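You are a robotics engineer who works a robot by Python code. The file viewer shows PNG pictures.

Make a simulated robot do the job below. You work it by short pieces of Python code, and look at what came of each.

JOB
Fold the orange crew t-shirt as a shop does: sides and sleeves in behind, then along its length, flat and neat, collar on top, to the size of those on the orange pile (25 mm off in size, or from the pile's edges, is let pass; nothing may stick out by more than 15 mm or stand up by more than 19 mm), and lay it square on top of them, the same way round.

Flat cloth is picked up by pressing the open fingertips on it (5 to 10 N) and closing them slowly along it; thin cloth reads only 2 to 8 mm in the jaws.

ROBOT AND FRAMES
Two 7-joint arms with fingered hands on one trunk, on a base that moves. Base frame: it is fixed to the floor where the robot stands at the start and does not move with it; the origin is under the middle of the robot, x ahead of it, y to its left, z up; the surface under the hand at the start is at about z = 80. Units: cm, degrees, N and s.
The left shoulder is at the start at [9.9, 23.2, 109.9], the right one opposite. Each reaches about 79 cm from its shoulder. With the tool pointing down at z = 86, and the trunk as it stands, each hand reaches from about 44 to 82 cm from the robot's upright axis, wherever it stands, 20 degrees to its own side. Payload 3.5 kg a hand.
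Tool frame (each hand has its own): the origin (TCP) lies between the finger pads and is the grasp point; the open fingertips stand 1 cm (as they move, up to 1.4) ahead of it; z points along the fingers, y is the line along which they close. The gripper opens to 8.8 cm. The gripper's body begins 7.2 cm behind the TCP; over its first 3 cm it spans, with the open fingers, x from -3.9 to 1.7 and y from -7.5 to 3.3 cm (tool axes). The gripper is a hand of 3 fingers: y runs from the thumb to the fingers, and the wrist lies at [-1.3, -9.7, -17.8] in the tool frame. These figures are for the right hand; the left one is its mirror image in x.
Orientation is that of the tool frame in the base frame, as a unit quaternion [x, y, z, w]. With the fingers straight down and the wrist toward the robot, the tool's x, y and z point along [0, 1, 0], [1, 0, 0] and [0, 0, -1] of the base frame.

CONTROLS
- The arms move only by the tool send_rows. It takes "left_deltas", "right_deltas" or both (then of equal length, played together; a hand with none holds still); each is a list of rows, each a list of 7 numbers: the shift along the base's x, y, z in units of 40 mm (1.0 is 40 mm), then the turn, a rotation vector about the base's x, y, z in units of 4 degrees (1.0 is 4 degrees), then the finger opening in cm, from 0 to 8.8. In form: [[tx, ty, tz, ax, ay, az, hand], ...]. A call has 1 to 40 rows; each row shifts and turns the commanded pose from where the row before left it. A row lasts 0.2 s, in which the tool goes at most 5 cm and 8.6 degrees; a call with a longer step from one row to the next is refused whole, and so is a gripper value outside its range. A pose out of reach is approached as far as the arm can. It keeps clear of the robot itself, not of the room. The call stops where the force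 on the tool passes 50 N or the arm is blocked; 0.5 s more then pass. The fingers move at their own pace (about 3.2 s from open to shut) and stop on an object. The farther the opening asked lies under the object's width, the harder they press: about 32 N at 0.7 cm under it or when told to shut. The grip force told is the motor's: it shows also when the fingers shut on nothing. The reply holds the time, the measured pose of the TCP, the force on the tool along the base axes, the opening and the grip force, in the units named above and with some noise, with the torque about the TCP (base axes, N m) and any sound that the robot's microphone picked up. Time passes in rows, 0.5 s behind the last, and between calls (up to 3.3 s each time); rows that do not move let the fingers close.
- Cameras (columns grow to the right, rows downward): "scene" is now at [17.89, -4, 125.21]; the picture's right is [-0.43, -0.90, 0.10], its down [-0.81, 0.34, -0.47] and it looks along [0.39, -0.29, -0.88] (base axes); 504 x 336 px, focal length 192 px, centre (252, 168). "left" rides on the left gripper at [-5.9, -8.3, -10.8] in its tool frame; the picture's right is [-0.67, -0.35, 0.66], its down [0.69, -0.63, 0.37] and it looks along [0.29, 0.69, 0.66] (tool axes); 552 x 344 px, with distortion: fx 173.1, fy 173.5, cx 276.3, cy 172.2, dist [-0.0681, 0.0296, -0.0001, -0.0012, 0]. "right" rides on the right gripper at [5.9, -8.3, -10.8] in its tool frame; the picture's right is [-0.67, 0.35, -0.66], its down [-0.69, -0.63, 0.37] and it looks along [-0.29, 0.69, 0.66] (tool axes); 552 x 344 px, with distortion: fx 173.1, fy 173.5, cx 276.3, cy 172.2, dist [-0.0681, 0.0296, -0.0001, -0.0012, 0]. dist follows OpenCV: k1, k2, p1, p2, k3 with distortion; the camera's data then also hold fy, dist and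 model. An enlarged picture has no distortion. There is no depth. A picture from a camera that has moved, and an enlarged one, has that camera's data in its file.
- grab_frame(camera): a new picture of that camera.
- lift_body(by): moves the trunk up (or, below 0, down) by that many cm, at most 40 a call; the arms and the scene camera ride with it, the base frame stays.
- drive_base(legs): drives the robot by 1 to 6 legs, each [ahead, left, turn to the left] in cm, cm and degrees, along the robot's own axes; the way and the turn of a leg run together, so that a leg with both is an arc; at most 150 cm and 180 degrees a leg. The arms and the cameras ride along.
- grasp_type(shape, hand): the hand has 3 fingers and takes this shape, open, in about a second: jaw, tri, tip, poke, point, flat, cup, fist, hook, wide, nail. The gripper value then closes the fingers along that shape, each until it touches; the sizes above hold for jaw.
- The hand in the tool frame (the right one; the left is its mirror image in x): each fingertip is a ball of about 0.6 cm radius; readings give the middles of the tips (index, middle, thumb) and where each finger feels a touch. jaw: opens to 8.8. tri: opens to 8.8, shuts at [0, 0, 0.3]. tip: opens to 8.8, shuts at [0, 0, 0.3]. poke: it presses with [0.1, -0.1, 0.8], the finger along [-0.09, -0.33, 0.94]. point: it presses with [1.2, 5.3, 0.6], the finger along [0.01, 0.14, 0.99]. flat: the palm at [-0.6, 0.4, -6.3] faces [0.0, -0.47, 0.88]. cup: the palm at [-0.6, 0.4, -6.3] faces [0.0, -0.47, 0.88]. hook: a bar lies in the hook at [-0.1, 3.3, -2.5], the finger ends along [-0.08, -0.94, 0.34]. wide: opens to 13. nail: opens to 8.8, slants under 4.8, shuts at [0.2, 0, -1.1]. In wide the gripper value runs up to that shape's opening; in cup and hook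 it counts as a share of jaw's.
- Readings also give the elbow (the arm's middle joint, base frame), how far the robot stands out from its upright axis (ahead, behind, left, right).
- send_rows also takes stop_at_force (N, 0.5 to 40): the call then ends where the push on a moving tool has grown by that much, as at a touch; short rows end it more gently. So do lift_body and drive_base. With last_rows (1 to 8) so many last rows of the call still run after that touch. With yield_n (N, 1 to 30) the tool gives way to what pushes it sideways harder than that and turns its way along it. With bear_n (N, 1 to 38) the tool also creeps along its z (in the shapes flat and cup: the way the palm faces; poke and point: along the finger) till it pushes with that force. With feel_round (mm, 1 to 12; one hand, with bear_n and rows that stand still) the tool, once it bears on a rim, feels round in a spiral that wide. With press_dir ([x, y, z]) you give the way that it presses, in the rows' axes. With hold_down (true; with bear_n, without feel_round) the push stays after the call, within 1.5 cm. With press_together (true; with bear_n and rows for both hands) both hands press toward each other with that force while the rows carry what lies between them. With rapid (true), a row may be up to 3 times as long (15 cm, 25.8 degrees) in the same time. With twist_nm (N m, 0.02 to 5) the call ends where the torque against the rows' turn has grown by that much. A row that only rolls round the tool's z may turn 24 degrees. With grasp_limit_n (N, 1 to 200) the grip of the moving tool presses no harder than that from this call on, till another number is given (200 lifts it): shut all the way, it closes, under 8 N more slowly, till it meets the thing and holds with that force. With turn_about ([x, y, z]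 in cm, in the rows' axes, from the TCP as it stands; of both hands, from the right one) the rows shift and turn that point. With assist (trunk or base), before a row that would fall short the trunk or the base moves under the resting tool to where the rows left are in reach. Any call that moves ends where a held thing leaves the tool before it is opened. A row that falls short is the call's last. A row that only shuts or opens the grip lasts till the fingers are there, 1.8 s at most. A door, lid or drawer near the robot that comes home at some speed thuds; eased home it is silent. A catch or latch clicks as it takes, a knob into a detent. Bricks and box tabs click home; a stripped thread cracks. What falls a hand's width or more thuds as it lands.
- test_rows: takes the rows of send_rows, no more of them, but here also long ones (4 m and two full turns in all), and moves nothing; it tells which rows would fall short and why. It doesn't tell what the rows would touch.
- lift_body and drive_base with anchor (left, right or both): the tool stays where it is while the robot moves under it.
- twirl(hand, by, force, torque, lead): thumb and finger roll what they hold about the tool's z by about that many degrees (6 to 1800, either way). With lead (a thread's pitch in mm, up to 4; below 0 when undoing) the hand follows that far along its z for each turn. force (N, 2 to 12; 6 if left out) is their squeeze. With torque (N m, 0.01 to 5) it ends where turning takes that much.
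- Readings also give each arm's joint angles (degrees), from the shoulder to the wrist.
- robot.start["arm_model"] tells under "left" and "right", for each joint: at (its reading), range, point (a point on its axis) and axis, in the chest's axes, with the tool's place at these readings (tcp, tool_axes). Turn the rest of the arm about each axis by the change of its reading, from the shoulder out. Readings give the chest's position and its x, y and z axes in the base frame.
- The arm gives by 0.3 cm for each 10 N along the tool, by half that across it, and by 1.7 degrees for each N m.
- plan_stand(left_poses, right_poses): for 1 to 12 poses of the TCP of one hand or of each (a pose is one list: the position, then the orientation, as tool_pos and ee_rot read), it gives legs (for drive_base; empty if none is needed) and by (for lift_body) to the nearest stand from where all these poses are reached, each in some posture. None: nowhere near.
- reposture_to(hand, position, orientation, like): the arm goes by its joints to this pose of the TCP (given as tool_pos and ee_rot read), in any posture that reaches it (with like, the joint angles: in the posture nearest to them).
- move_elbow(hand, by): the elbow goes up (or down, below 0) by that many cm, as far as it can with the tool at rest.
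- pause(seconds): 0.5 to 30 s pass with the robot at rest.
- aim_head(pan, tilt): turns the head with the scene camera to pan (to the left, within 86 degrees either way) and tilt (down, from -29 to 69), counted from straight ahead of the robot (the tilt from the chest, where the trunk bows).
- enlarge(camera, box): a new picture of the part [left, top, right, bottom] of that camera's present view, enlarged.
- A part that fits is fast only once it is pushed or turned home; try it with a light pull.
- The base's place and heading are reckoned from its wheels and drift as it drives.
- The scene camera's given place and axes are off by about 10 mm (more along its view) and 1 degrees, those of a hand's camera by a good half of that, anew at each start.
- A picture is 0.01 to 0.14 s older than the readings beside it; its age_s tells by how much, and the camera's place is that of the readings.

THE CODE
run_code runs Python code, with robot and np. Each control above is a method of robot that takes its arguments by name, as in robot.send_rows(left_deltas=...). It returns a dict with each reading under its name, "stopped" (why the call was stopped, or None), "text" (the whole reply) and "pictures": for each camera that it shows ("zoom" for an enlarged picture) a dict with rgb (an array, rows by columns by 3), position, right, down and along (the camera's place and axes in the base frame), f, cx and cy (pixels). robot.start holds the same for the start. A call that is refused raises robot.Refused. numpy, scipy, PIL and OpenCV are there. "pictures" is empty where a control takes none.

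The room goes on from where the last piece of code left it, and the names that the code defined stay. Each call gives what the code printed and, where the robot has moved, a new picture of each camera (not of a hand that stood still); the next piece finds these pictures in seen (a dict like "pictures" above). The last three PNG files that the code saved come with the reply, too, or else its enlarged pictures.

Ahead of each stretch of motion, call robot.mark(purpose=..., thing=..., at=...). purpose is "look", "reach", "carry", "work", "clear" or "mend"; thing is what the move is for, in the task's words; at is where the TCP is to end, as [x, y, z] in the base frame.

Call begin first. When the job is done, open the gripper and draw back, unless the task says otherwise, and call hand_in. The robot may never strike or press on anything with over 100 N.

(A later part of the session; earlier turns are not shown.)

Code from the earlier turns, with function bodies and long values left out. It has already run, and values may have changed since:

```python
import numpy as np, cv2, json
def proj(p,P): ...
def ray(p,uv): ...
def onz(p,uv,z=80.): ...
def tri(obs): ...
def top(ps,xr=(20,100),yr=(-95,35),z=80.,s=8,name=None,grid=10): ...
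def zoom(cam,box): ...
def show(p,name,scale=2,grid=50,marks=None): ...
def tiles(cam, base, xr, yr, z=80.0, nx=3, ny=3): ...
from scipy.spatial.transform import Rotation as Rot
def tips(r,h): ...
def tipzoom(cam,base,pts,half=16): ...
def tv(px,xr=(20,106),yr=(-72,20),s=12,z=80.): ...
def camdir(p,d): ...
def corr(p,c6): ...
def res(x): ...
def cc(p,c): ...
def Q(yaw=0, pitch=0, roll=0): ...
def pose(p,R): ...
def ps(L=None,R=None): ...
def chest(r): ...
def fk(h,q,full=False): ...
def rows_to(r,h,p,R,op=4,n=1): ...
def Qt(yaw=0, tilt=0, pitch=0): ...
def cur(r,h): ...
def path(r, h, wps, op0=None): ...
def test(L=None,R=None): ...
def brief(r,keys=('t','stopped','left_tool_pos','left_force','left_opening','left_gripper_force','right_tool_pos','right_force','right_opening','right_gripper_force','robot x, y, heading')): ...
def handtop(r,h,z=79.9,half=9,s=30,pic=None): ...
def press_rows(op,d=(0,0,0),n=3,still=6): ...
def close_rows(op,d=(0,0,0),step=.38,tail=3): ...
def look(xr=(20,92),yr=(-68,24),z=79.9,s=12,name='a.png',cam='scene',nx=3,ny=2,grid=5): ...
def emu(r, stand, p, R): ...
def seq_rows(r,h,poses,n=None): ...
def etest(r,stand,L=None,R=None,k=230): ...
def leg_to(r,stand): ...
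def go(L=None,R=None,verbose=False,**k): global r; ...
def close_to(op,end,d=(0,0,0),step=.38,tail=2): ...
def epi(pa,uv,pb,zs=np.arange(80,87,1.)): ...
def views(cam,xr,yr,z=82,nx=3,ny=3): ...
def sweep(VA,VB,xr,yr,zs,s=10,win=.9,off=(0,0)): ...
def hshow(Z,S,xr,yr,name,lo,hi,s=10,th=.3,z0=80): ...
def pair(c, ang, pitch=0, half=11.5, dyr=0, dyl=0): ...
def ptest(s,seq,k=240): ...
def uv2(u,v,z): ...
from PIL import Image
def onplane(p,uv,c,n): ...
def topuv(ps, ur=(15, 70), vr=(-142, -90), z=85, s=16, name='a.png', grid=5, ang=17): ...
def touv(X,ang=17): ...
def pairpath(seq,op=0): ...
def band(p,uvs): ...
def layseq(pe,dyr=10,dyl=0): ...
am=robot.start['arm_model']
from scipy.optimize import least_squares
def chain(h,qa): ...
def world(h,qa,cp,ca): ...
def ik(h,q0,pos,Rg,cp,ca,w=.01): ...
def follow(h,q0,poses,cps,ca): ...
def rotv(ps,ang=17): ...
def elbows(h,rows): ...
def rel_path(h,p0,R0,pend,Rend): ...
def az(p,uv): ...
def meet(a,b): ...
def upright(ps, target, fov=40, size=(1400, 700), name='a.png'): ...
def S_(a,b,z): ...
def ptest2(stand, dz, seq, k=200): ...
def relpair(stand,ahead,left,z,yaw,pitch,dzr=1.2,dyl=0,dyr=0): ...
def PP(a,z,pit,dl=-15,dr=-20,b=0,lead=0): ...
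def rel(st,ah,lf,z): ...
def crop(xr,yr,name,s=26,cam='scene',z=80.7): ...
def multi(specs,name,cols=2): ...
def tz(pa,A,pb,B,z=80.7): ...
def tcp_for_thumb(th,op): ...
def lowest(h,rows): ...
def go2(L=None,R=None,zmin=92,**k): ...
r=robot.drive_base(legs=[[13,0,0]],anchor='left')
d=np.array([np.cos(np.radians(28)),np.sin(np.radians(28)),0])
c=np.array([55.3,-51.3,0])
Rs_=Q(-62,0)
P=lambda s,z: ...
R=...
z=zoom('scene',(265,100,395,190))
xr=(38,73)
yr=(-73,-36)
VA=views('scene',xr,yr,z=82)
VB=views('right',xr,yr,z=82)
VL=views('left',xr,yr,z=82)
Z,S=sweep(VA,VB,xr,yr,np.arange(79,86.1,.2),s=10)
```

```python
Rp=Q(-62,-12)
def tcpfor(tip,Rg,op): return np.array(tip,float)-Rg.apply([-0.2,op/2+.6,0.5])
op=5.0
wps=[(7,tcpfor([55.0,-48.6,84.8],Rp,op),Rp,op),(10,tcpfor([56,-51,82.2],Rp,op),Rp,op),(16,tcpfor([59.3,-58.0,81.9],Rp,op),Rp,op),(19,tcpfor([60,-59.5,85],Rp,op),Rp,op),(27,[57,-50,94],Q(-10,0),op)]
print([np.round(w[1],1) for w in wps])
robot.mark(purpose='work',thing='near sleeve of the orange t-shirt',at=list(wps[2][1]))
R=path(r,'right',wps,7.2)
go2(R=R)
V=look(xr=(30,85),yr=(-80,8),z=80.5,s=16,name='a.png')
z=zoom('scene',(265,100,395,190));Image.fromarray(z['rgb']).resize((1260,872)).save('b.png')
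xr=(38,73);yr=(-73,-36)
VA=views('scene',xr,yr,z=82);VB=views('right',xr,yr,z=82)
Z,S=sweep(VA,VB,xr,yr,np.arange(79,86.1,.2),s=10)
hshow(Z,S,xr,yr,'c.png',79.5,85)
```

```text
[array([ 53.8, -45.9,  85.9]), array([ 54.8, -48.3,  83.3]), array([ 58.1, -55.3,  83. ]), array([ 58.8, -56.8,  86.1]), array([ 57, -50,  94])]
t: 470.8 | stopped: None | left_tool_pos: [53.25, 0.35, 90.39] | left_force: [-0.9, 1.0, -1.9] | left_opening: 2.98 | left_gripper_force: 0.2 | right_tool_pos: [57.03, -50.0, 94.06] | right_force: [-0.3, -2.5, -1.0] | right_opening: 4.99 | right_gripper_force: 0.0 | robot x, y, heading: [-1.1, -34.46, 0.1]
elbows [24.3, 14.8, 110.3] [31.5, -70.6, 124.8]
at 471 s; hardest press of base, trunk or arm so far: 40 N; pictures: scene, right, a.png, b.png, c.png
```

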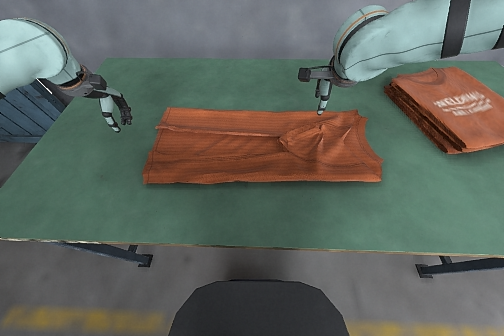

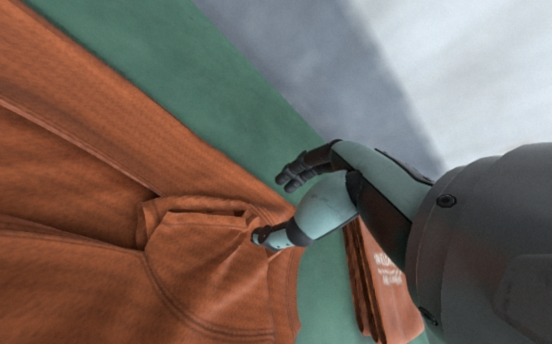

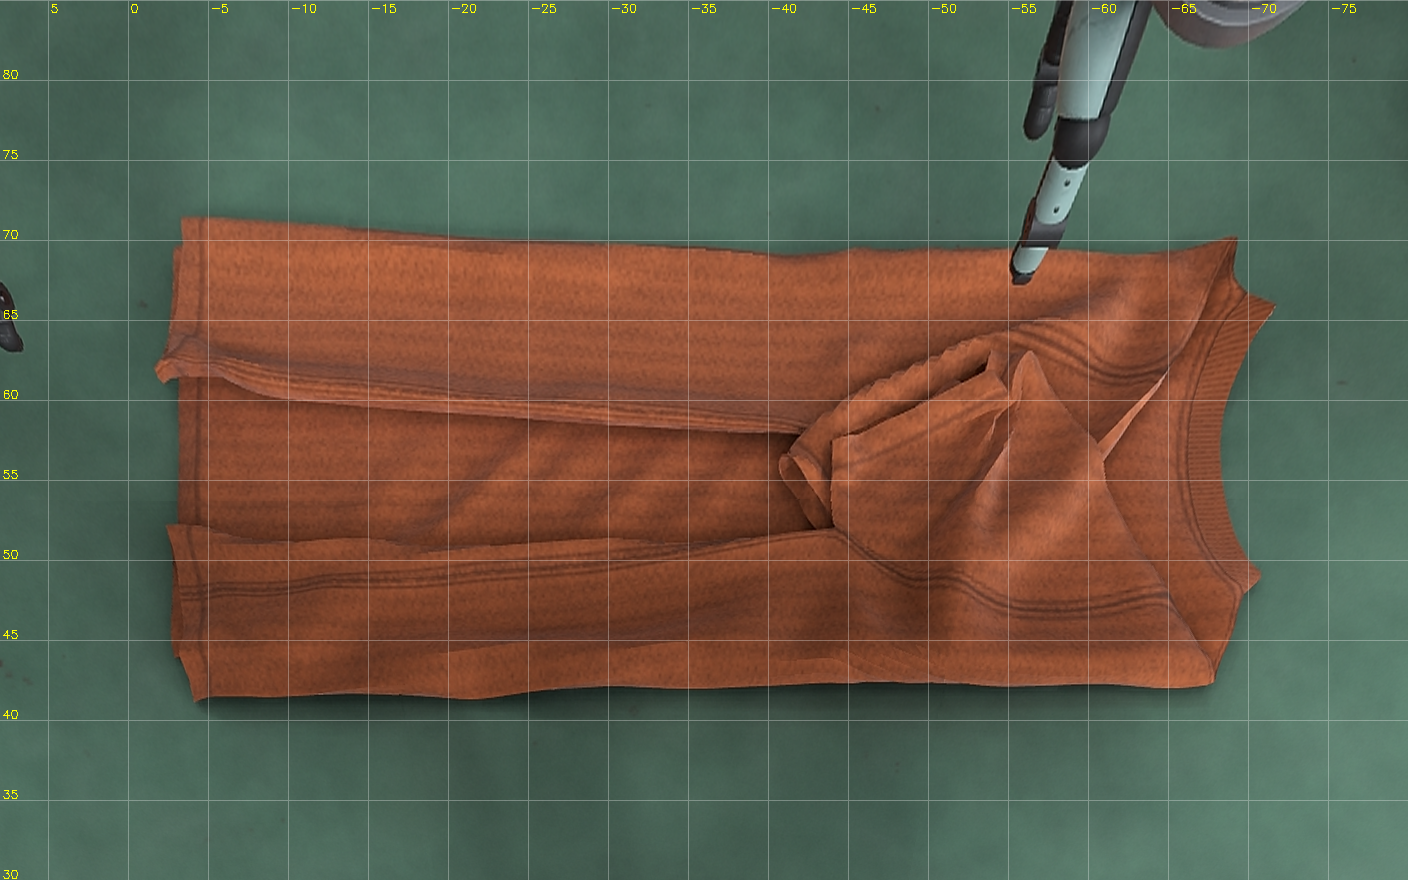

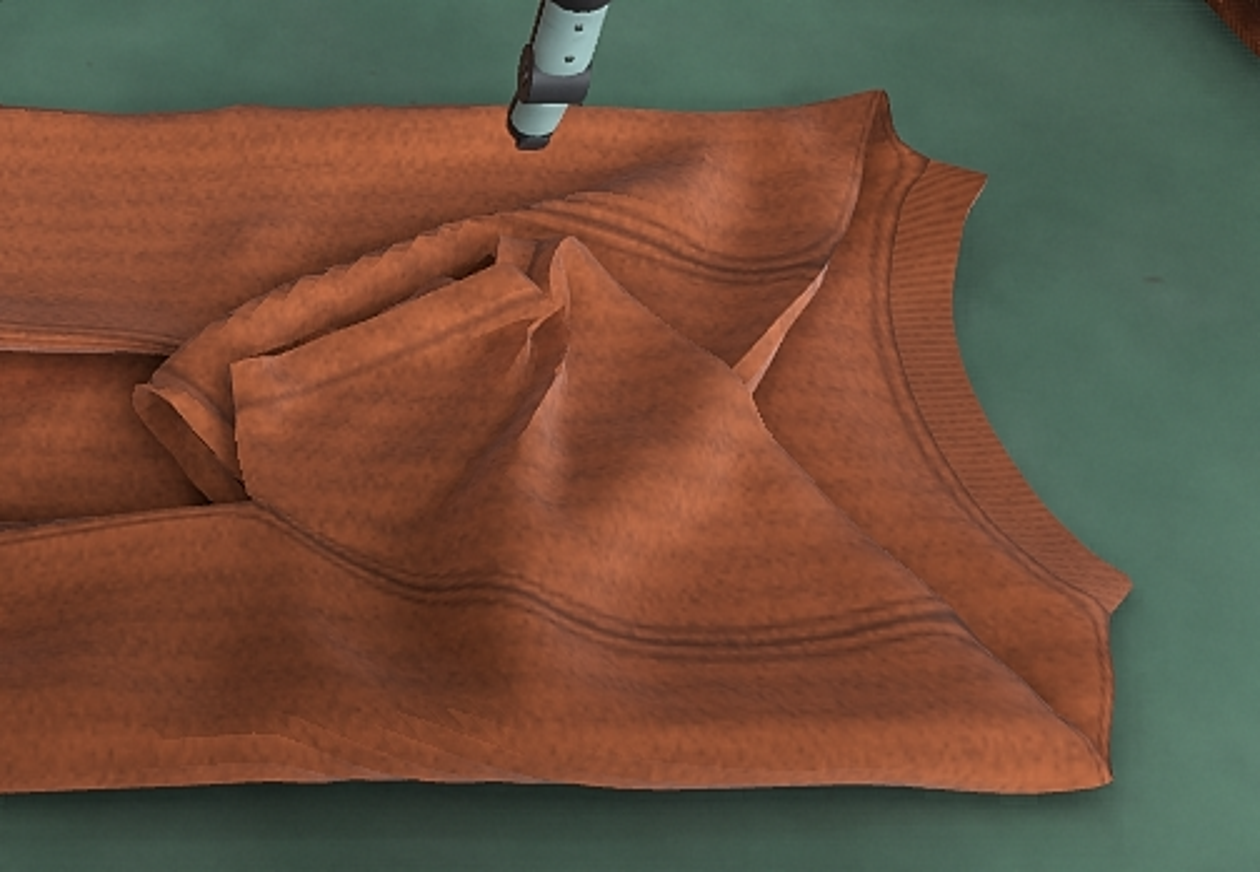

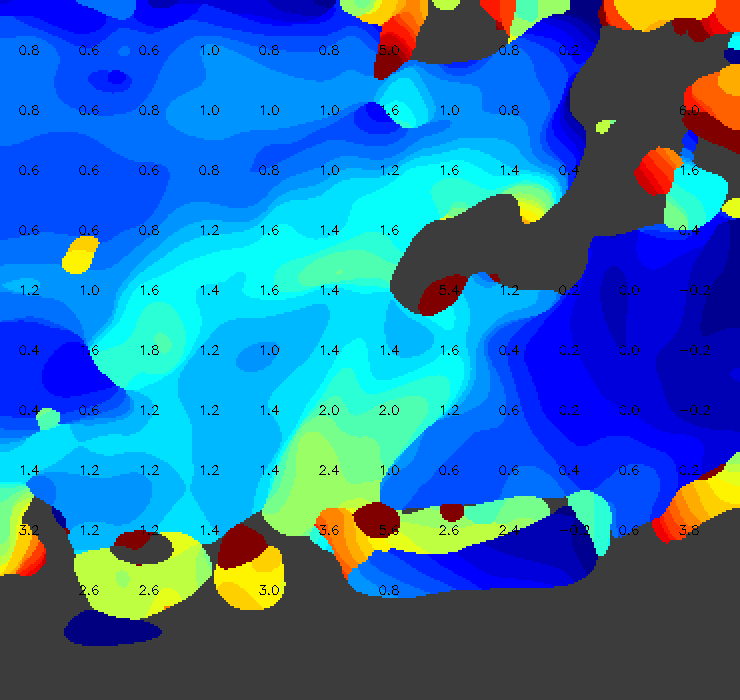

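```python
print(r['chest position'],r['chest axes'])
cp0=np.array(r['chest position']);ca0=np.array(r['chest axes']);b0=np.array(r['robot x, y, heading'])
def chest_at(st,dz=0):
    Rz=Rot.from_euler('z',st[2]-b0[2],degrees=True)
    return np.array([st[0],st[1],0])+Rz.apply(cp0-[b0[0],b0[1],0])+[0,0,dz],Rz.apply(ca0)
def chk(st,h,poses,dz=0,q0=None):
    cp,ca=chest_at(st,dz);q=np.array(r[h+'_joint angles'],float) if q0 is None else q0;out=[]
    lo,hi=np.array(am[h]['range']).T
    for p,Rg in poses:
        q,e=ik(h,q,np.array(p,float),Rg,cp,ca);q,e=ik(h,q,np.array(p,float),Rg,cp,ca);pts,_=world(h,q,cp,ca)
        out.append(f"e{e:.1f} elb{q[3]:.0f} z{pts[3][2]:.0f} m{np.minimum(q-lo,hi-q).min():.0f}(j{np.minimum(q-lo,hi-q).argmin()+1})")
    print(st,h,' | '.join(out))
for hd in(45,60,75):
  for y0 in(-38,-46):
    st=(10,y0,hd);st2=(10,y0-40,hd)
    for h,x in(('left',44),('right',68)):
        chk(st,h,[([x,-5,81],Q(85,0)),([x,-20,102],Q(85,10))])
        chk(st2,h,[([x,-60,102],Q(85,10)),([x,-65,84],Q(85,25)),([x,-66,81],Q(85,0))])
```

```text
[2.79, -34.39, 108.28] [[0.9745, 0.0006, -0.2245], [-0.0007, 1.0, -0.0005], [0.2245, 0.0006, 0.9745]]
(10, -38, 45) left e0.0 elb97 z121 m2(j7) | e0.0 elb90 z132 m2(j7)
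(10, -78, 45) left e0.0 elb90 z132 m2(j7) | e4.4 elb84 z122 m2(j2) | e0.0 elb82 z121 m2(j7)
(10, -38, 45) right e0.0 elb79 z109 m56(j3) | e0.0 elb109 z118 m35(j4)
(10, -78, 45) right e0.0 elb109 z120 m35(j5) | e0.0 elb111 z107 m20(j5) | e0.0 elb109 z107 m35(j4)
(10, -46, 45) left e0.0 elb96 z107 m3(j7) | e0.0 elb97 z132 m2(j7)
(10, -86, 45) left e0.0 elb97 z132 m2(j7) | e2.2 elb87 z122 m2(j2) | e0.0 elb91 z122 m5(j7)
(10, -46, 45) right e0.0 elb55 z105 m52(j5) | e0.0 elb99 z116 m45(j4)
(10, -86, 45) right e0.0 elb99 z118 m42(j5) | e0.0 elb107 z108 m37(j4) | e0.0 elb102 z109 m42(j4)
(10, -38, 60) left e0.0 elb80 z107 m6(j7) | e0.0 elb77 z128 m2(j7)
(10, -78, 60) left e0.0 elb77 z128 m5(j7) | e6.0 elb82 z122 m2(j2) | e2.1 elb76 z117 m2(j2)
(10, -38, 60) right e0.0 elb95 z114 m39(j3) | e0.0 elb118 z117 m22(j2)
(10, -78, 60) right e0.0 elb117 z112 m18(j2) | e1.3 elb119 z112 m2(j5) | e0.0 elb117 z116 m16(j3)
(10, -46, 60) left e0.0 elb76 z104 m20(j7) | e0.0 elb82 z126 m2(j7)
(10, -86, 60) left e0.0 elb82 z128 m8(j7) | e3.3 elb79 z120 m2(j2) | e0.0 elb77 z117 m5(j7)
(10, -46, 60) right e0.0 elb79 z110 m52(j3) | e0.0 elb111 z118 m33(j4)
(10, -86, 60) right e0.0 elb111 z118 m30(j3) | e0.0 elb115 z116 m11(j3) | e0.0 elb112 z117 m14(j3)
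(10, -38, 75) left e0.0 elb60 z104 m6(j2) | e0.0 elb64 z122 m2(j7)
(10, -78, 75) left e0.0 elb64 z125 m7(j2) | e8.2 elb87 z122 m2(j2) | e5.4 elb83 z115 m2(j2)
(10, -38, 75) right e0.0 elb105 z117 m17(j3) | e2.1 elb115 z118 m2(j2)
(10, -78, 75) right e2.1 elb115 z118 m2(j2) | e4.3 elb117 z115 m2(j2) | e0.0 elb119 z119 m7(j5)
(10, -46, 75) left e0.0 elb51 z103 m10(j2) | e0.0 elb67 z121 m11(j2)
(10, -86, 75) left e0.0 elb67 z124 m13(j2) | e5.2 elb80 z114 m2(j2) | e2.3 elb74 z110 m2(j2)
(10, -46, 75) right e0.0 elb93 z115 m35(j3) | e0.0 elb117 z117 m10(j2)
(10, -86, 75) right e0.0 elb116 z108 m6(j2) | e0.7 elb117 z111 m2(j2) | e0.0 elb118 z120 m18(j5)
at 471 s; hardest press of base, trunk or arm so far: 40 N; pictures: none, as the robot has not moved
```

```python
def marg(st,h,poses,dz=0):
    cp,ca=chest_at(st,dz);q=np.array(r[h+'_joint angles'],float);lo,hi=np.array(am[h]['range']).T;ms=[]
    for p,Rg in poses:
        def f(qa):
            pts,Rt=world(h,qa,cp,ca);m=np.minimum(qa-lo,hi-qa)
            return np.r_[pts[-1]-p,np.degrees((Rot.from_matrix(Rt)*Rg.inv()).as_rotvec())*.3,.01*np.maximum(0,30-m),.001*(qa-q)]
        s=least_squares(f,np.clip(q,lo+1,hi-1),bounds=(lo,hi));q=s.x;e=np.linalg.norm(s.fun[:6])
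        ms.append(round(float(np.minimum(q-lo,hi-q).min()-20*max(0,e-.15))))
    return ms
for hd in(35,45,55):
  for y0 in(-44,-52):
    for yl in(60,72):
        st=(10,y0,hd);st2=(10,y0-42,hd)
        print(st,yl,'L',marg(st,'left',[([44,-5,81],Q(yl,0)),([44,-19,101],Q(yl,10))]),marg(st2,'left',[([44,-65,84],Q(yl,22)),([44,-66,81],Q(yl,0)),([44,-60,115],Q(yl,0))]),
          'R',marg(st,'right',[([68,-5,81],Q(yl+15,0)),([68,-19,101],Q(yl+15,10))]),marg(st2,'right',[([67,-65,84],Q(yl+15,22)),([67,-66,81],Q(yl+15,0)),([67,-60,115],Q(yl+15,0))]))
```

```text
(10, -44, 35) 60 L [25, 8] [-23, 0, 20] R [43, 49] [38, 46, 30]
(10, -44, 35) 72 L [5, 7] [-4, 0, 12] R [33, 44] [39, 21, 30]
(10, -52, 35) 60 L [33, 14] [20, 9, -128] R [-42, -127] [50, 56, 33]
(10, -52, 35) 72 L [28, 9] [-3, 0, 20] R [-57, -102] [38, 55, 30]
(10, -44, 45) 60 L [31, 13] [6, 0, -205] R [51, 38] [29, 36, 30]
(10, -44, 45) 72 L [15, 9] [-4, 4, 16] R [53, 43] [36, 41, 28]
(10, -52, 45) 60 L [44, 21] [18, 10, -139] R [25, 52] [39, 47, 32]
(10, -52, 45) 72 L [32, 15] [0, 6, 24] R [6, 43] [46, 53, 29]
(10, -44, 55) 60 L [41, 19] [4, 0, -181] R [39, 30] [23, 29, 30]
(10, -44, 55) 72 L [29, 13] [-7, 9, 21] R [56, 36] [29, 31, 25]
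(10, -52, 55) 60 L [50, 28] [17, 22, 30] R [54, 41] [31, 30, 31]
(10, -52, 55) 72 L [42, 20] [0, 14, 29] R [49, 47] [37, 43, 30]
at 471 s; hardest press of base, trunk or arm so far: 40 N; pictures: none, as the robot has not moved
```

```python
for y2 in(-94,-98):
    print(y2,marg((9,y2,55),'left',[([44,-64,84],Q(68,20)),([44,-66,81],Q(68,0))]),marg((9,y2,55),'right',[([67,-64,84],Q(85,20)),([67,-66,81],Q(85,0))]))
robot.mark(purpose='reach',thing='hem of the orange t-shirt',at=[68,-5,81])
r=robot.drive_base(legs=[leg_to(r,(9,-52,55))]);brief(r);print(r['chest position'],r['left_elbow'],r['right_elbow'])
V=look(xr=(30,85),yr=(-80,8),z=80.7,s=16,name='a.png')
```

```text
-94 [-1, 11] [40, 45]
-98 [18, 21] [45, 51]
t: 473.7 | stopped: None | left_tool_pos: [10.96, 12.66, 90.41] | left_force: [-2.5, 0.2, -1.1] | left_opening: 2.98 | left_gripper_force: 0.2 | right_tool_pos: [54.55, -12.92, 94.08] | right_force: [0.9, -1.2, 0.1] | right_opening: 4.99 | right_gripper_force: 0.0 | robot x, y, heading: [8.81, -51.76, 55.3]
[10.83, -48.6, 108.28] [-17.3, -2.9, 110.3] [57.0, -45.6, 124.8]
at 474 s; hardest press of base, trunk or arm so far: 40 N; pictures: scene, right, left, a.png
```

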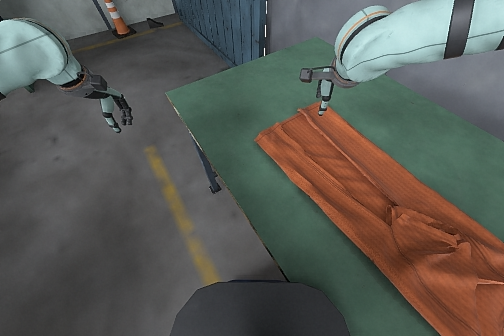

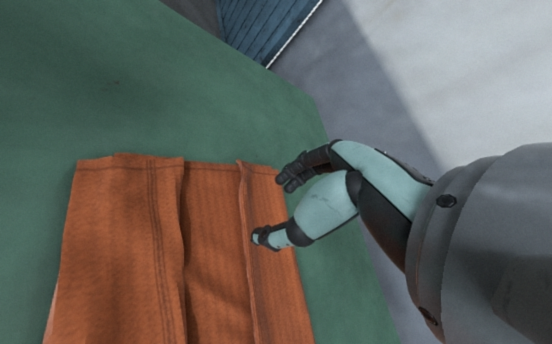

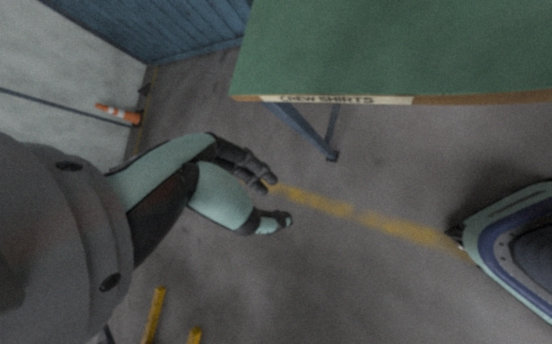

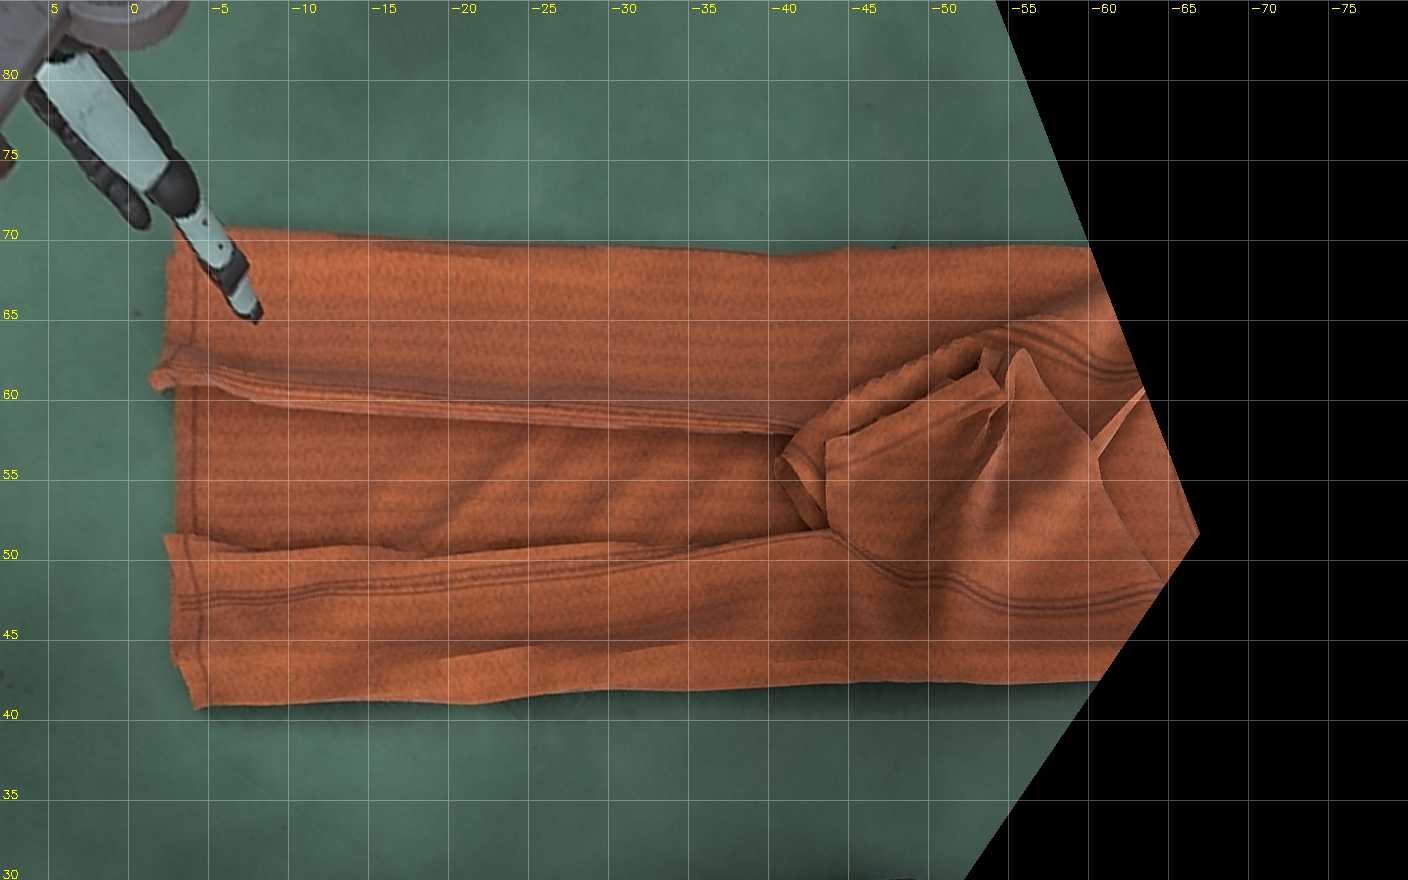

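```python
xr=(36,76);yr=(-26,4)
VA=views('scene',xr,yr,z=81);VB=views('right',xr,yr,z=81)
top(VB,xr=xr,yr=yr,z=80.7,s=24,name='a.png',grid=5)
top(VA,xr=xr,yr=yr,z=80.7,s=24,name='b.png',grid=5)
Z,S=sweep(VA,VB,xr,yr,np.arange(79,84.1,.2),s=10)
hshow(Z,S,xr,yr,'c.png',79.5,84)
```

```text
at 474 s; hardest press of base, trunk or arm so far: 40 N; pictures: a.png, b.png, c.png
```

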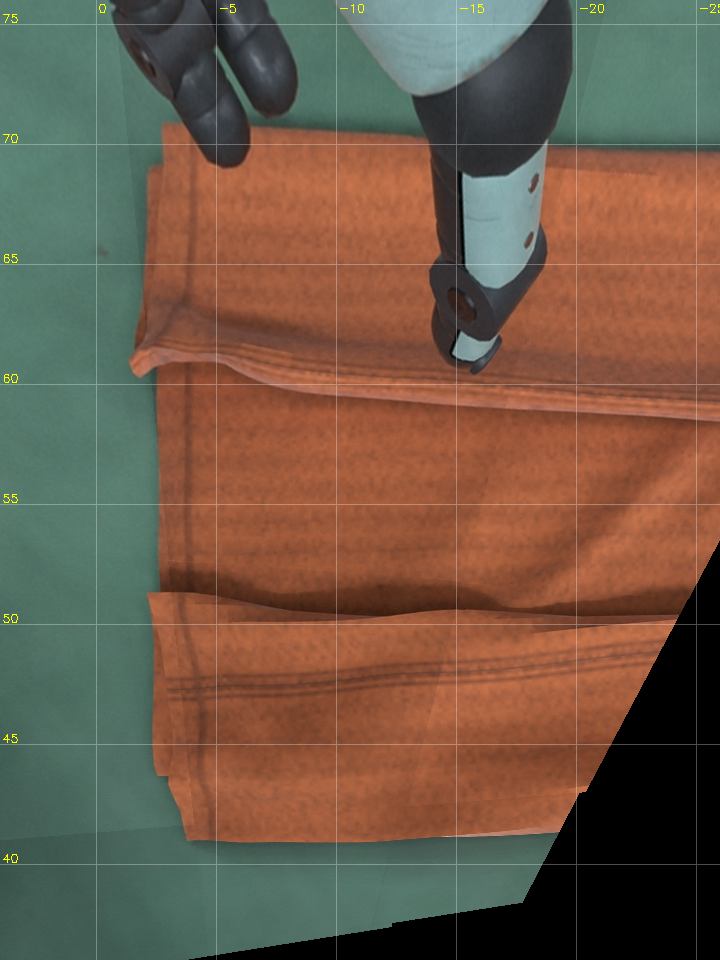

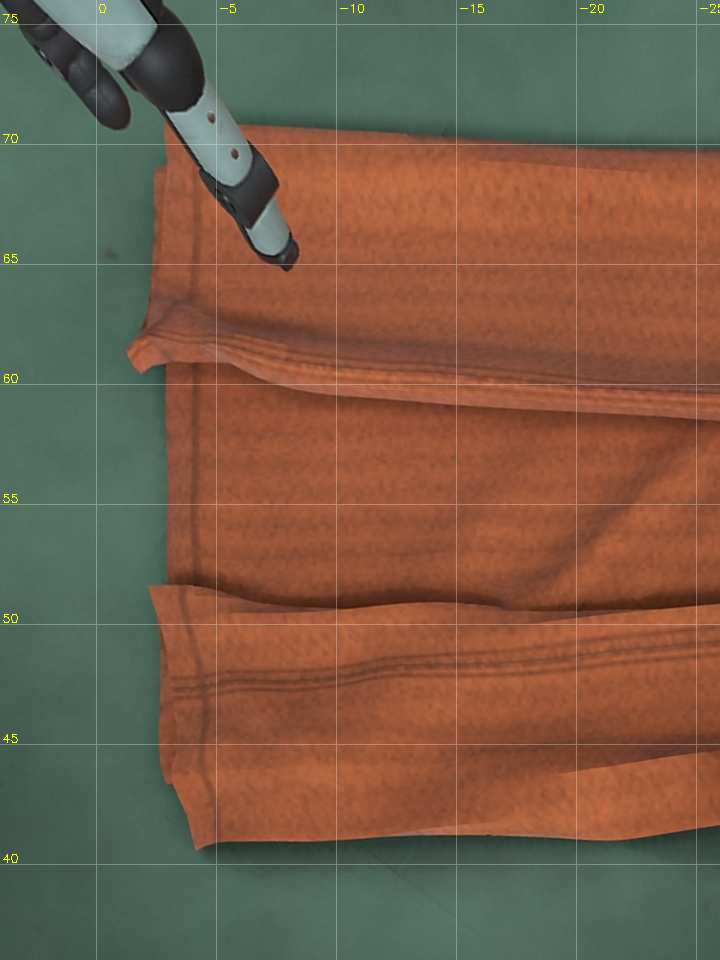

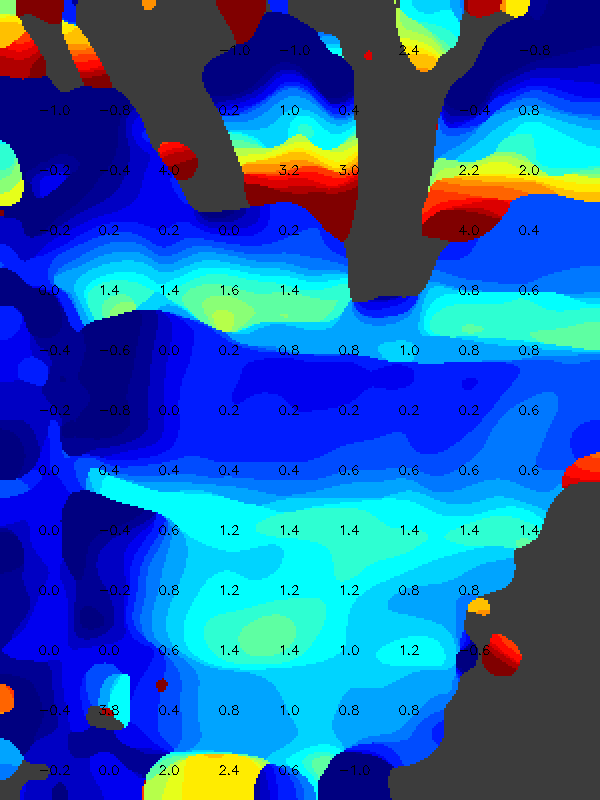

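```python
op=5.6
PL=np.array([44.8,-4.4,81.9]);PR=np.array([67.2,-4.3,81.9]);RL=Q(72,-3);RR=Q(86,-3)
robot.mark(purpose='reach',thing='hem corners of the orange t-shirt',at=list(PR))
L=path(r,'left',[(11,[40,-2.5,89],Q(70,-5),op),(15,PL+[0,0,2.5],RL,op),(18,PL,RL,op)],3.0)
R=path(r,'right',[(11,[66,-5,89],Q(80,-3),op),(15,PR+[0,0,2.5],RR,op),(18,PR,RR,op)],5.0)
test(L,R);elbows('left',L);elbows('right',R)
ok=go2(L,R)
print(r['left_joint angles'],r['right_joint angles'],r['left_fingertips'],r['right_fingertips'])
```

```text
every row is in reach
left fingertips at the last pose, as now bent (base frame): [[46.0, -2.5, 81.4], [44.5, -2.1, 81.4], [44.1, -6.3, 81.7]]
right fingertips at the last pose, as now bent (base frame): [[66.9, -1.3, 81.4], [68.3, -1.3, 81.4], [67.0, -7.5, 81.7]]
left lowest elbow [ 13.   -6.7 104.1] lowest wrist [ 40.9 -12.3 100.2]
right lowest elbow [ 57.7 -39.1 106.9] lowest wrist [ 67.9 -13.1 100.2]
t: 478.3 | stopped: None | left_tool_pos: [44.87, -4.4, 81.89] | left_force: [-0.4, -0.1, -2.2] | left_opening: 5.41 | left_gripper_force: 0.1 | right_tool_pos: [67.21, -4.27, 81.9] | right_force: [1.1, -1.3, -0.2] | right_opening: 5.52 | right_gripper_force: 0.0 | robot x, y, heading: [8.81, -51.76, 55.3]
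elbows [12.9, -6.5, 104.4] [58.2, -39.7, 107.6]
[93.2, 21.7, -77.6, 76.1, 80.4, -101.5, 125.5] [93.2, 44.8, -90.7, 48.0, 123.7, -47.6, -1.3] [[-0.56, 3.28, 0.23], [0.9, 3.28, 0.28], [0.08, -3.4, 0.24]] [[0.52, 3.47, 0.39], [-0.9, 3.39, 0.27], [0.04, -3.4, 0.29]]
at 478 s; hardest press of base, trunk or arm so far: 40 N; pictures: scene, right, left
```

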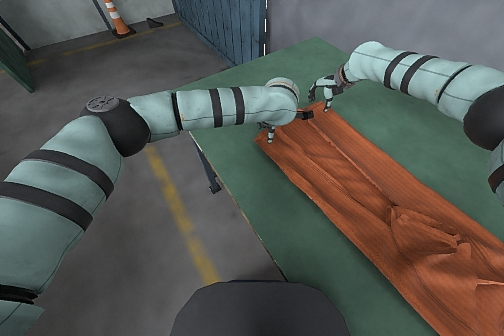

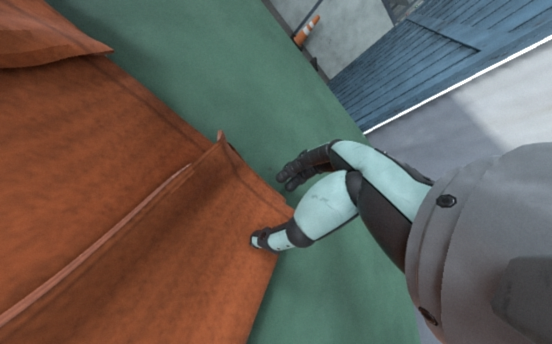

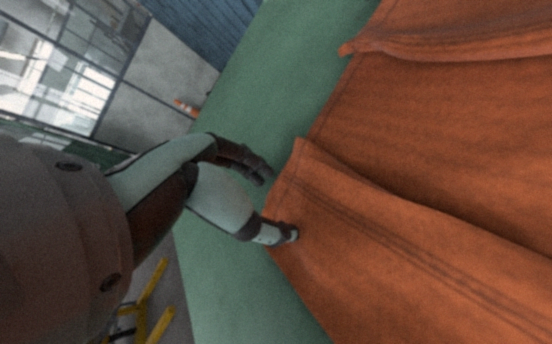

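```python
robot.mark(purpose='reach',thing='hem corners of the orange t-shirt',at=[67.2,-4.3,80.8])
rows=press_rows(op,d=(0,0,-0.8),n=2,still=5)
ok=go(rows,rows,bear_n=6,grasp_limit_n=15)
print(r['text'][:900])
```

```text
t: 480.2 | stopped: None | left_tool_pos: [44.87, -4.44, 81.14] | left_force: [0.2, 0.7, 6.1] | left_opening: 5.63 | left_gripper_force: 0.0 | right_tool_pos: [67.12, -4.25, 81.05] | right_force: [2.3, -1.1, 6.2] | right_opening: 5.57 | right_gripper_force: 0.1 | robot x, y, heading: [8.81, -51.76, 55.3]
t: 480.2
left_tool_pos: [44.87, -4.44, 81.14]
left_ee_rot: [0.157, 0.987, -0.022, -0.005]
left_force: [0.2, 0.7, 6.1]
left_mean force: [0.75, 1.55, 7.7]
left_moment: [0.5, -0.23, -0.03]
left_opening: 5.63
left_gripper_force: 0.0
left_shape: jaw
left_fingertips: [[-0.52, 3.4, 0.42], [0.88, 3.37, 0.31], [-0.03, -3.53, 0.22]]
left_touch: [[-0.79, 3.73, 0.99], [0.69, 3.37, 0.96], -]
left_joint angles: [92.4, 21.1, -78.1, 75.3, 78.6, -100.5, 125.3]
left_elbow: [13.0, -6.7, 103.9]
right_tool_pos: [67.12, -4.25, 81.05]
right_ee_rot: [0.038, 0.999, -0.023, -0.003]
right_force: [2.3, -1.1, 6.2]
right_mean force: [1.97, -0.69, 7.32]
right_moment: [0.23, 0.06, 0.19]
right_opening: 5.57
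right_gripper_force: 0.1
right_shape: jaw
right_fingertips: [[0.52, 3.47, 0.39], [-0.89, 3.27, 0.3], [0.05, -3.46, 0.17]]
right_touch: [-, [-0.78, 3.27, 1.02], -]
right_joint angles: [91.9, 43.7, -89.9, 46.4, 123.3,
at 480 s; hardest press of base, trunk or arm so far: 40 N; pictures: scene, right, left
```

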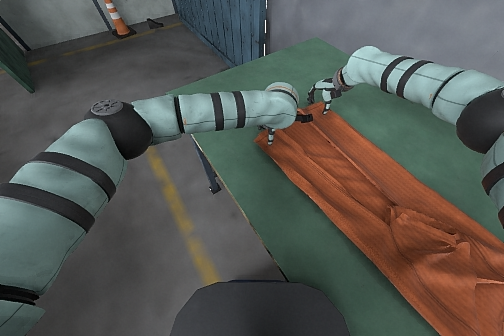

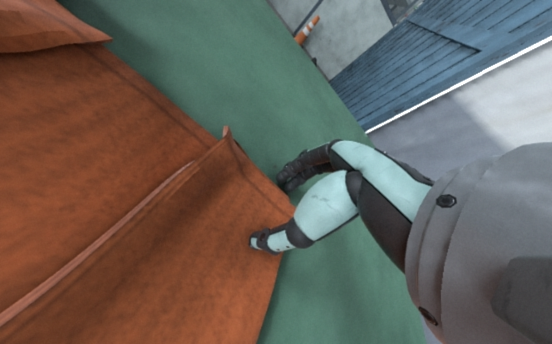

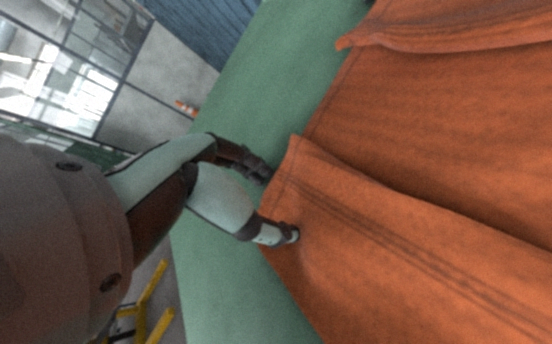

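```python
def addrot(rows,R0,R1,n):
    rv=np.degrees((R1*R0.inv()).as_rotvec())/4/n
    rows=[list(w) for w in rows]
    for i in range(n): rows[i][3:6]=[float(a) for a in np.array(rows[i][3:6])+rv]
    return rows
base=[[0,0,0,0,0,0,op]]*2+close_to(op,0,step=.38,tail=3)
L=addrot(base,RL,Q(72,0.5),2);R=addrot(base,RR,Q(86,0.5),2)
ok=go(L,R,bear_n=6,grasp_limit_n=15)
print(r['left_fingertips'],r['right_fingertips'],r.get('left_touch'),r.get('right_touch'))
for h,n in(('left','a.png'),('right','b.png')):
    z=zoom(h,(190,110,370,280));Image.fromarray(z['rgb']).save(n)
```

```text
t: 490.4 | stopped: None | left_tool_pos: [44.85, -4.47, 81.0] | left_force: [-1.1, 0.7, 7.7] | left_opening: 1.1 | left_gripper_force: 14.6 | right_tool_pos: [67.1, -4.36, 81.05] | right_force: [1.6, -1.5, 4.9] | right_opening: 0.8 | right_gripper_force: 15.2 | robot x, y, heading: [8.81, -51.76, 55.3]
[[-0.52, 1.1, 0.32], [0.96, 1.03, 0.27], [-0.09, -0.43, 0.03]] [[0.43, 0.87, 0.29], [-0.94, 0.87, 0.26], [0.02, -0.6, 0.23]] None None
at 490 s; hardest press of base, trunk or arm so far: 40 N; pictures: scene, right, left, a.png, b.png
```

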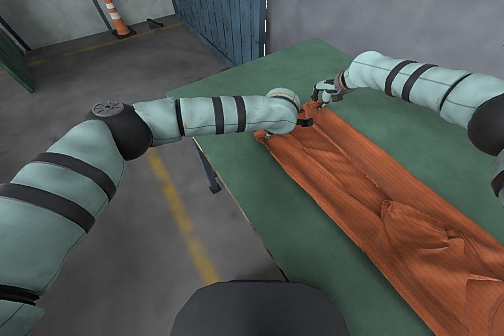

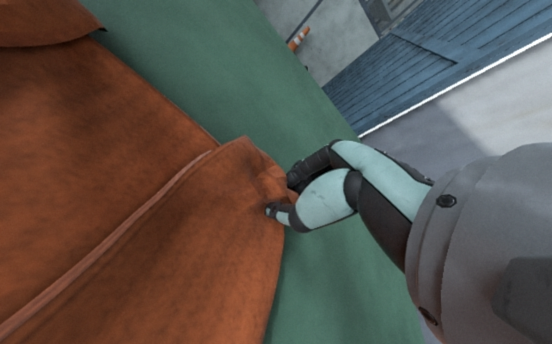

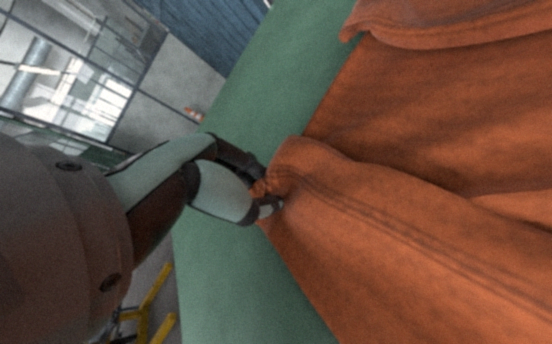

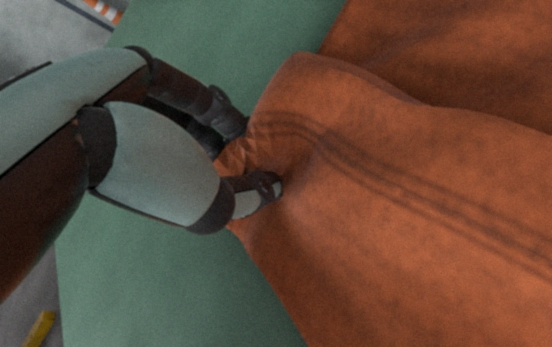

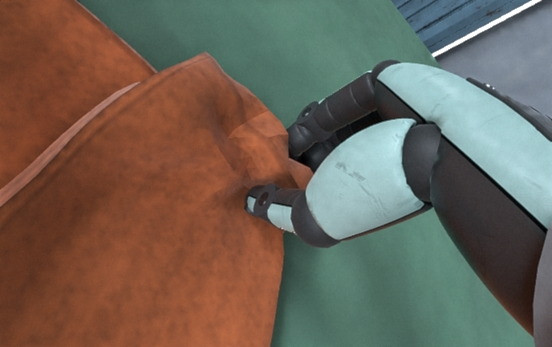

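```python
pl,Rl=cur(r,'left');pr,Rr=cur(r,'right')
robot.mark(purpose='work',thing='hem half of the orange t-shirt',at=[67,-65,84])
L=path(r,'left',[(8,[44.7,-8,90],Q(72,3),0)],0);R=path(r,'right',[(8,[67.2,-8,90],Q(86,3),0)],0)
go2(L,R)
p=robot.grab_frame(camera='scene')['pictures']['scene']
z=zoom('scene',(220,60,400,200));Image.fromarray(z['rgb']).resize((1080,840)).save('a.png')
show(robot.grab_frame(camera='left')['pictures']['left'],'b.png',2);show(robot.grab_frame(camera='right')['pictures']['right'],'c.png',2)
```

```text
t: 492.6 | stopped: None | left_tool_pos: [44.7, -7.91, 89.6] | left_force: [0.4, -1.0, -2.0] | left_opening: 0.99 | left_gripper_force: 14.9 | right_tool_pos: [67.23, -8.03, 89.71] | right_force: [1.1, -0.8, -2.2] | right_opening: 0.77 | right_gripper_force: 15.2 | robot x, y, heading: [8.81, -51.76, 55.3]
elbows [13.6, -6.7, 108.9] [61.6, -46.6, 112.9]
at 493 s; hardest press of base, trunk or arm so far: 40 N; pictures: scene, right, left, a.png, b.png, c.png
```

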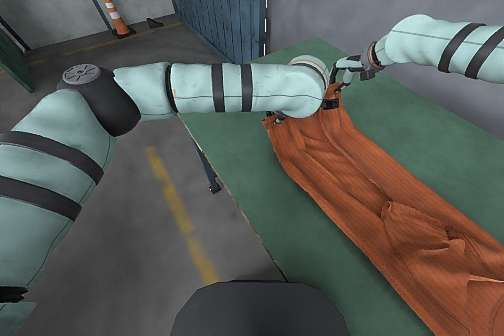

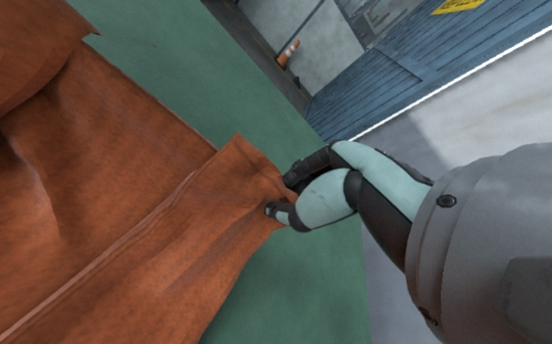

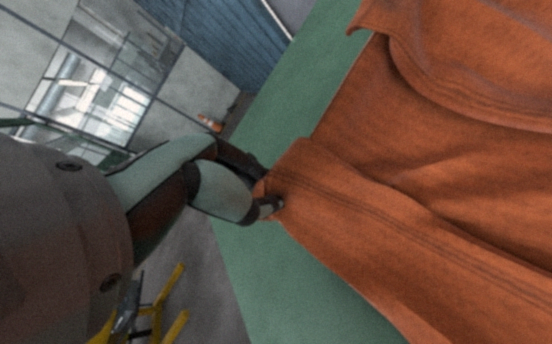

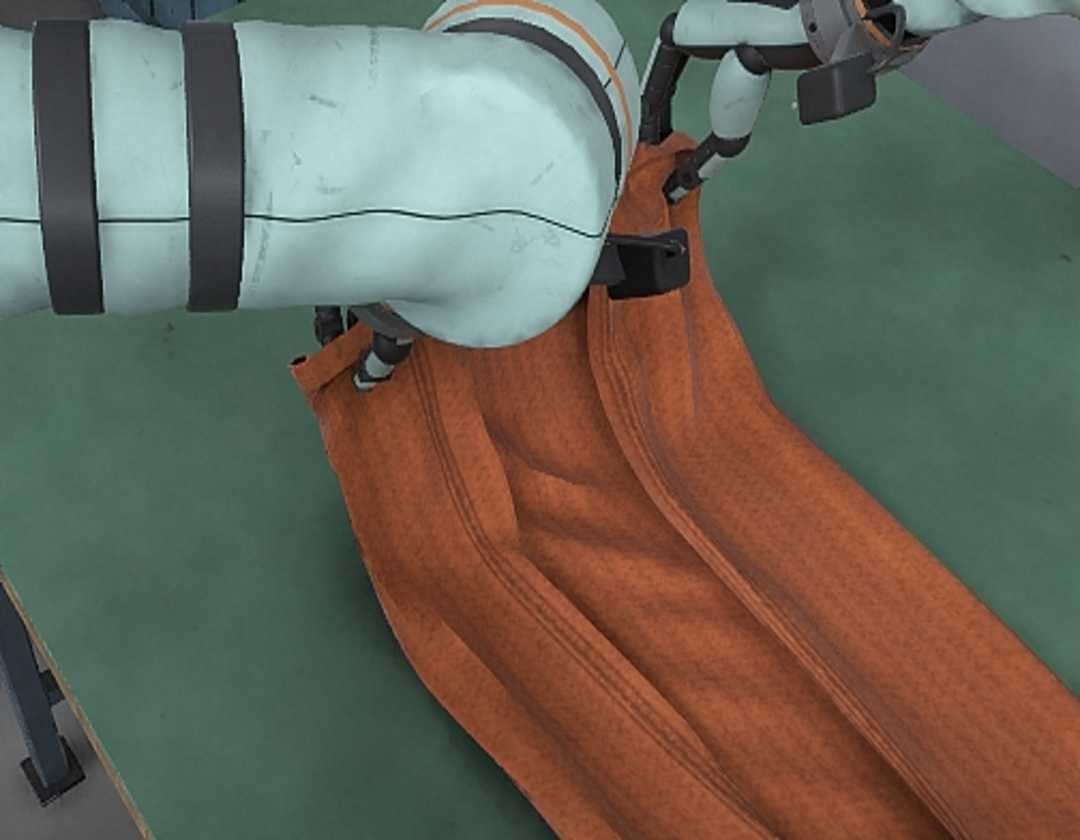

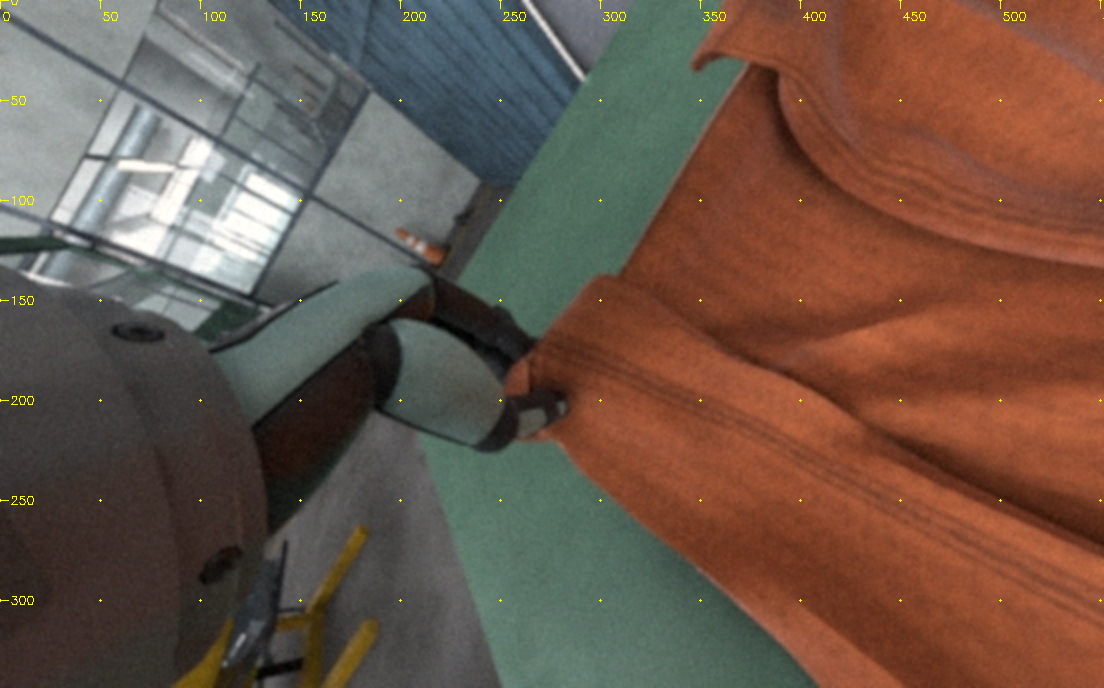

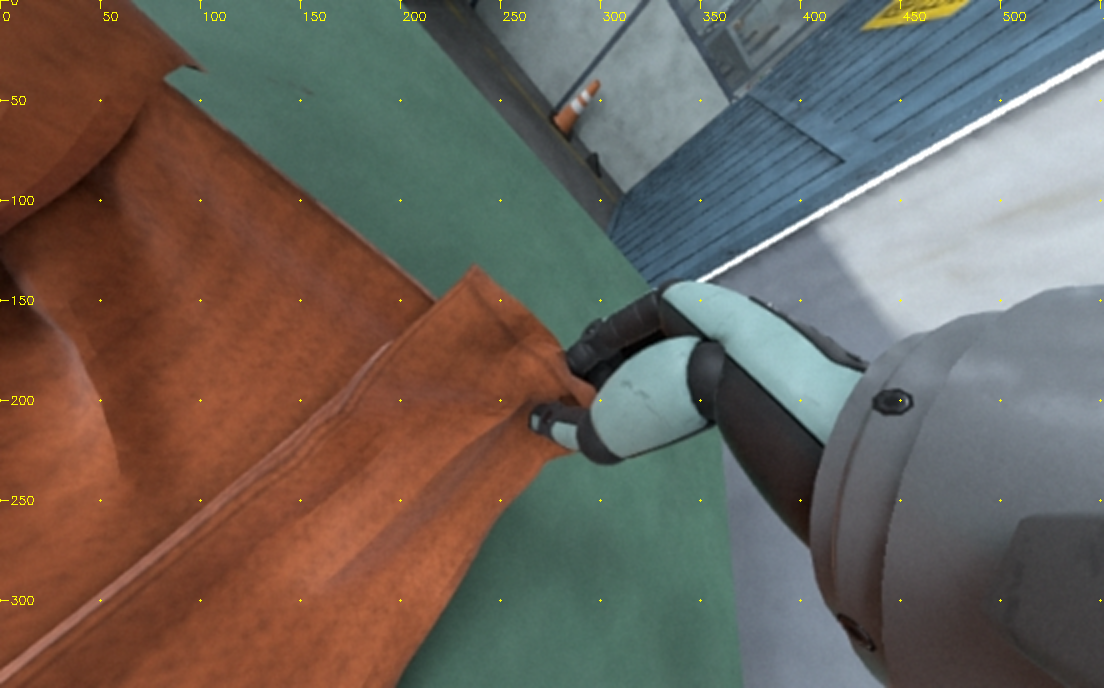

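```python
print(marg((9,-97,55),'left',[([44.5,-45.5,102.5],Q(72,10)),([44.5,-64,84.5],Q(70,20))]),marg((9,-97,55),'right',[([67,-45.5,102.5],Q(86,12)),([67,-64,84.5],Q(88,22))]))
L=path(r,'left',[(10,[44.4,-17.5,102.5],Q(72,10),0)],0);R=path(r,'right',[(10,[67.0,-17.5,102.5],Q(86,12),0)],0)
if go2(L,R):
    bx,by,bh=r['robot x, y, heading']
    r=robot.drive_base(legs=[leg_to(r,(bx,by-27.5,bh))]);brief(r)
show(robot.grab_frame(camera='scene')['pictures']['scene'],'a.png',2)
```

```text
[47, 0] [38, 45]
t: 495.7 | stopped: None | left_tool_pos: [44.43, -17.48, 102.42] | left_force: [1.1, 1.0, -1.7] | left_opening: 0.98 | left_gripper_force: 14.8 | right_tool_pos: [67.07, -17.45, 102.35] | right_force: [-0.1, -0.6, -1.1] | right_opening: 0.75 | right_gripper_force: 14.5 | robot x, y, heading: [8.81, -51.76, 55.3]
elbows [16.2, -11.7, 120.4] [62.2, -59.4, 118.4]
t: 498.3 | stopped: None | left_tool_pos: [44.48, -44.89, 102.43] | left_force: [1.5, 0.2, -3.7] | left_opening: 0.98 | left_gripper_force: 15.1 | right_tool_pos: [67.09, -44.76, 102.35] | right_force: [1.5, -0.7, -0.7] | right_opening: 0.75 | right_gripper_force: 14.8 | robot x, y, heading: [9.01, -79.42, 55.9]
at 498 s; hardest press of base, trunk or arm so far: 40 N; pictures: scene, right, left, a.png
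```

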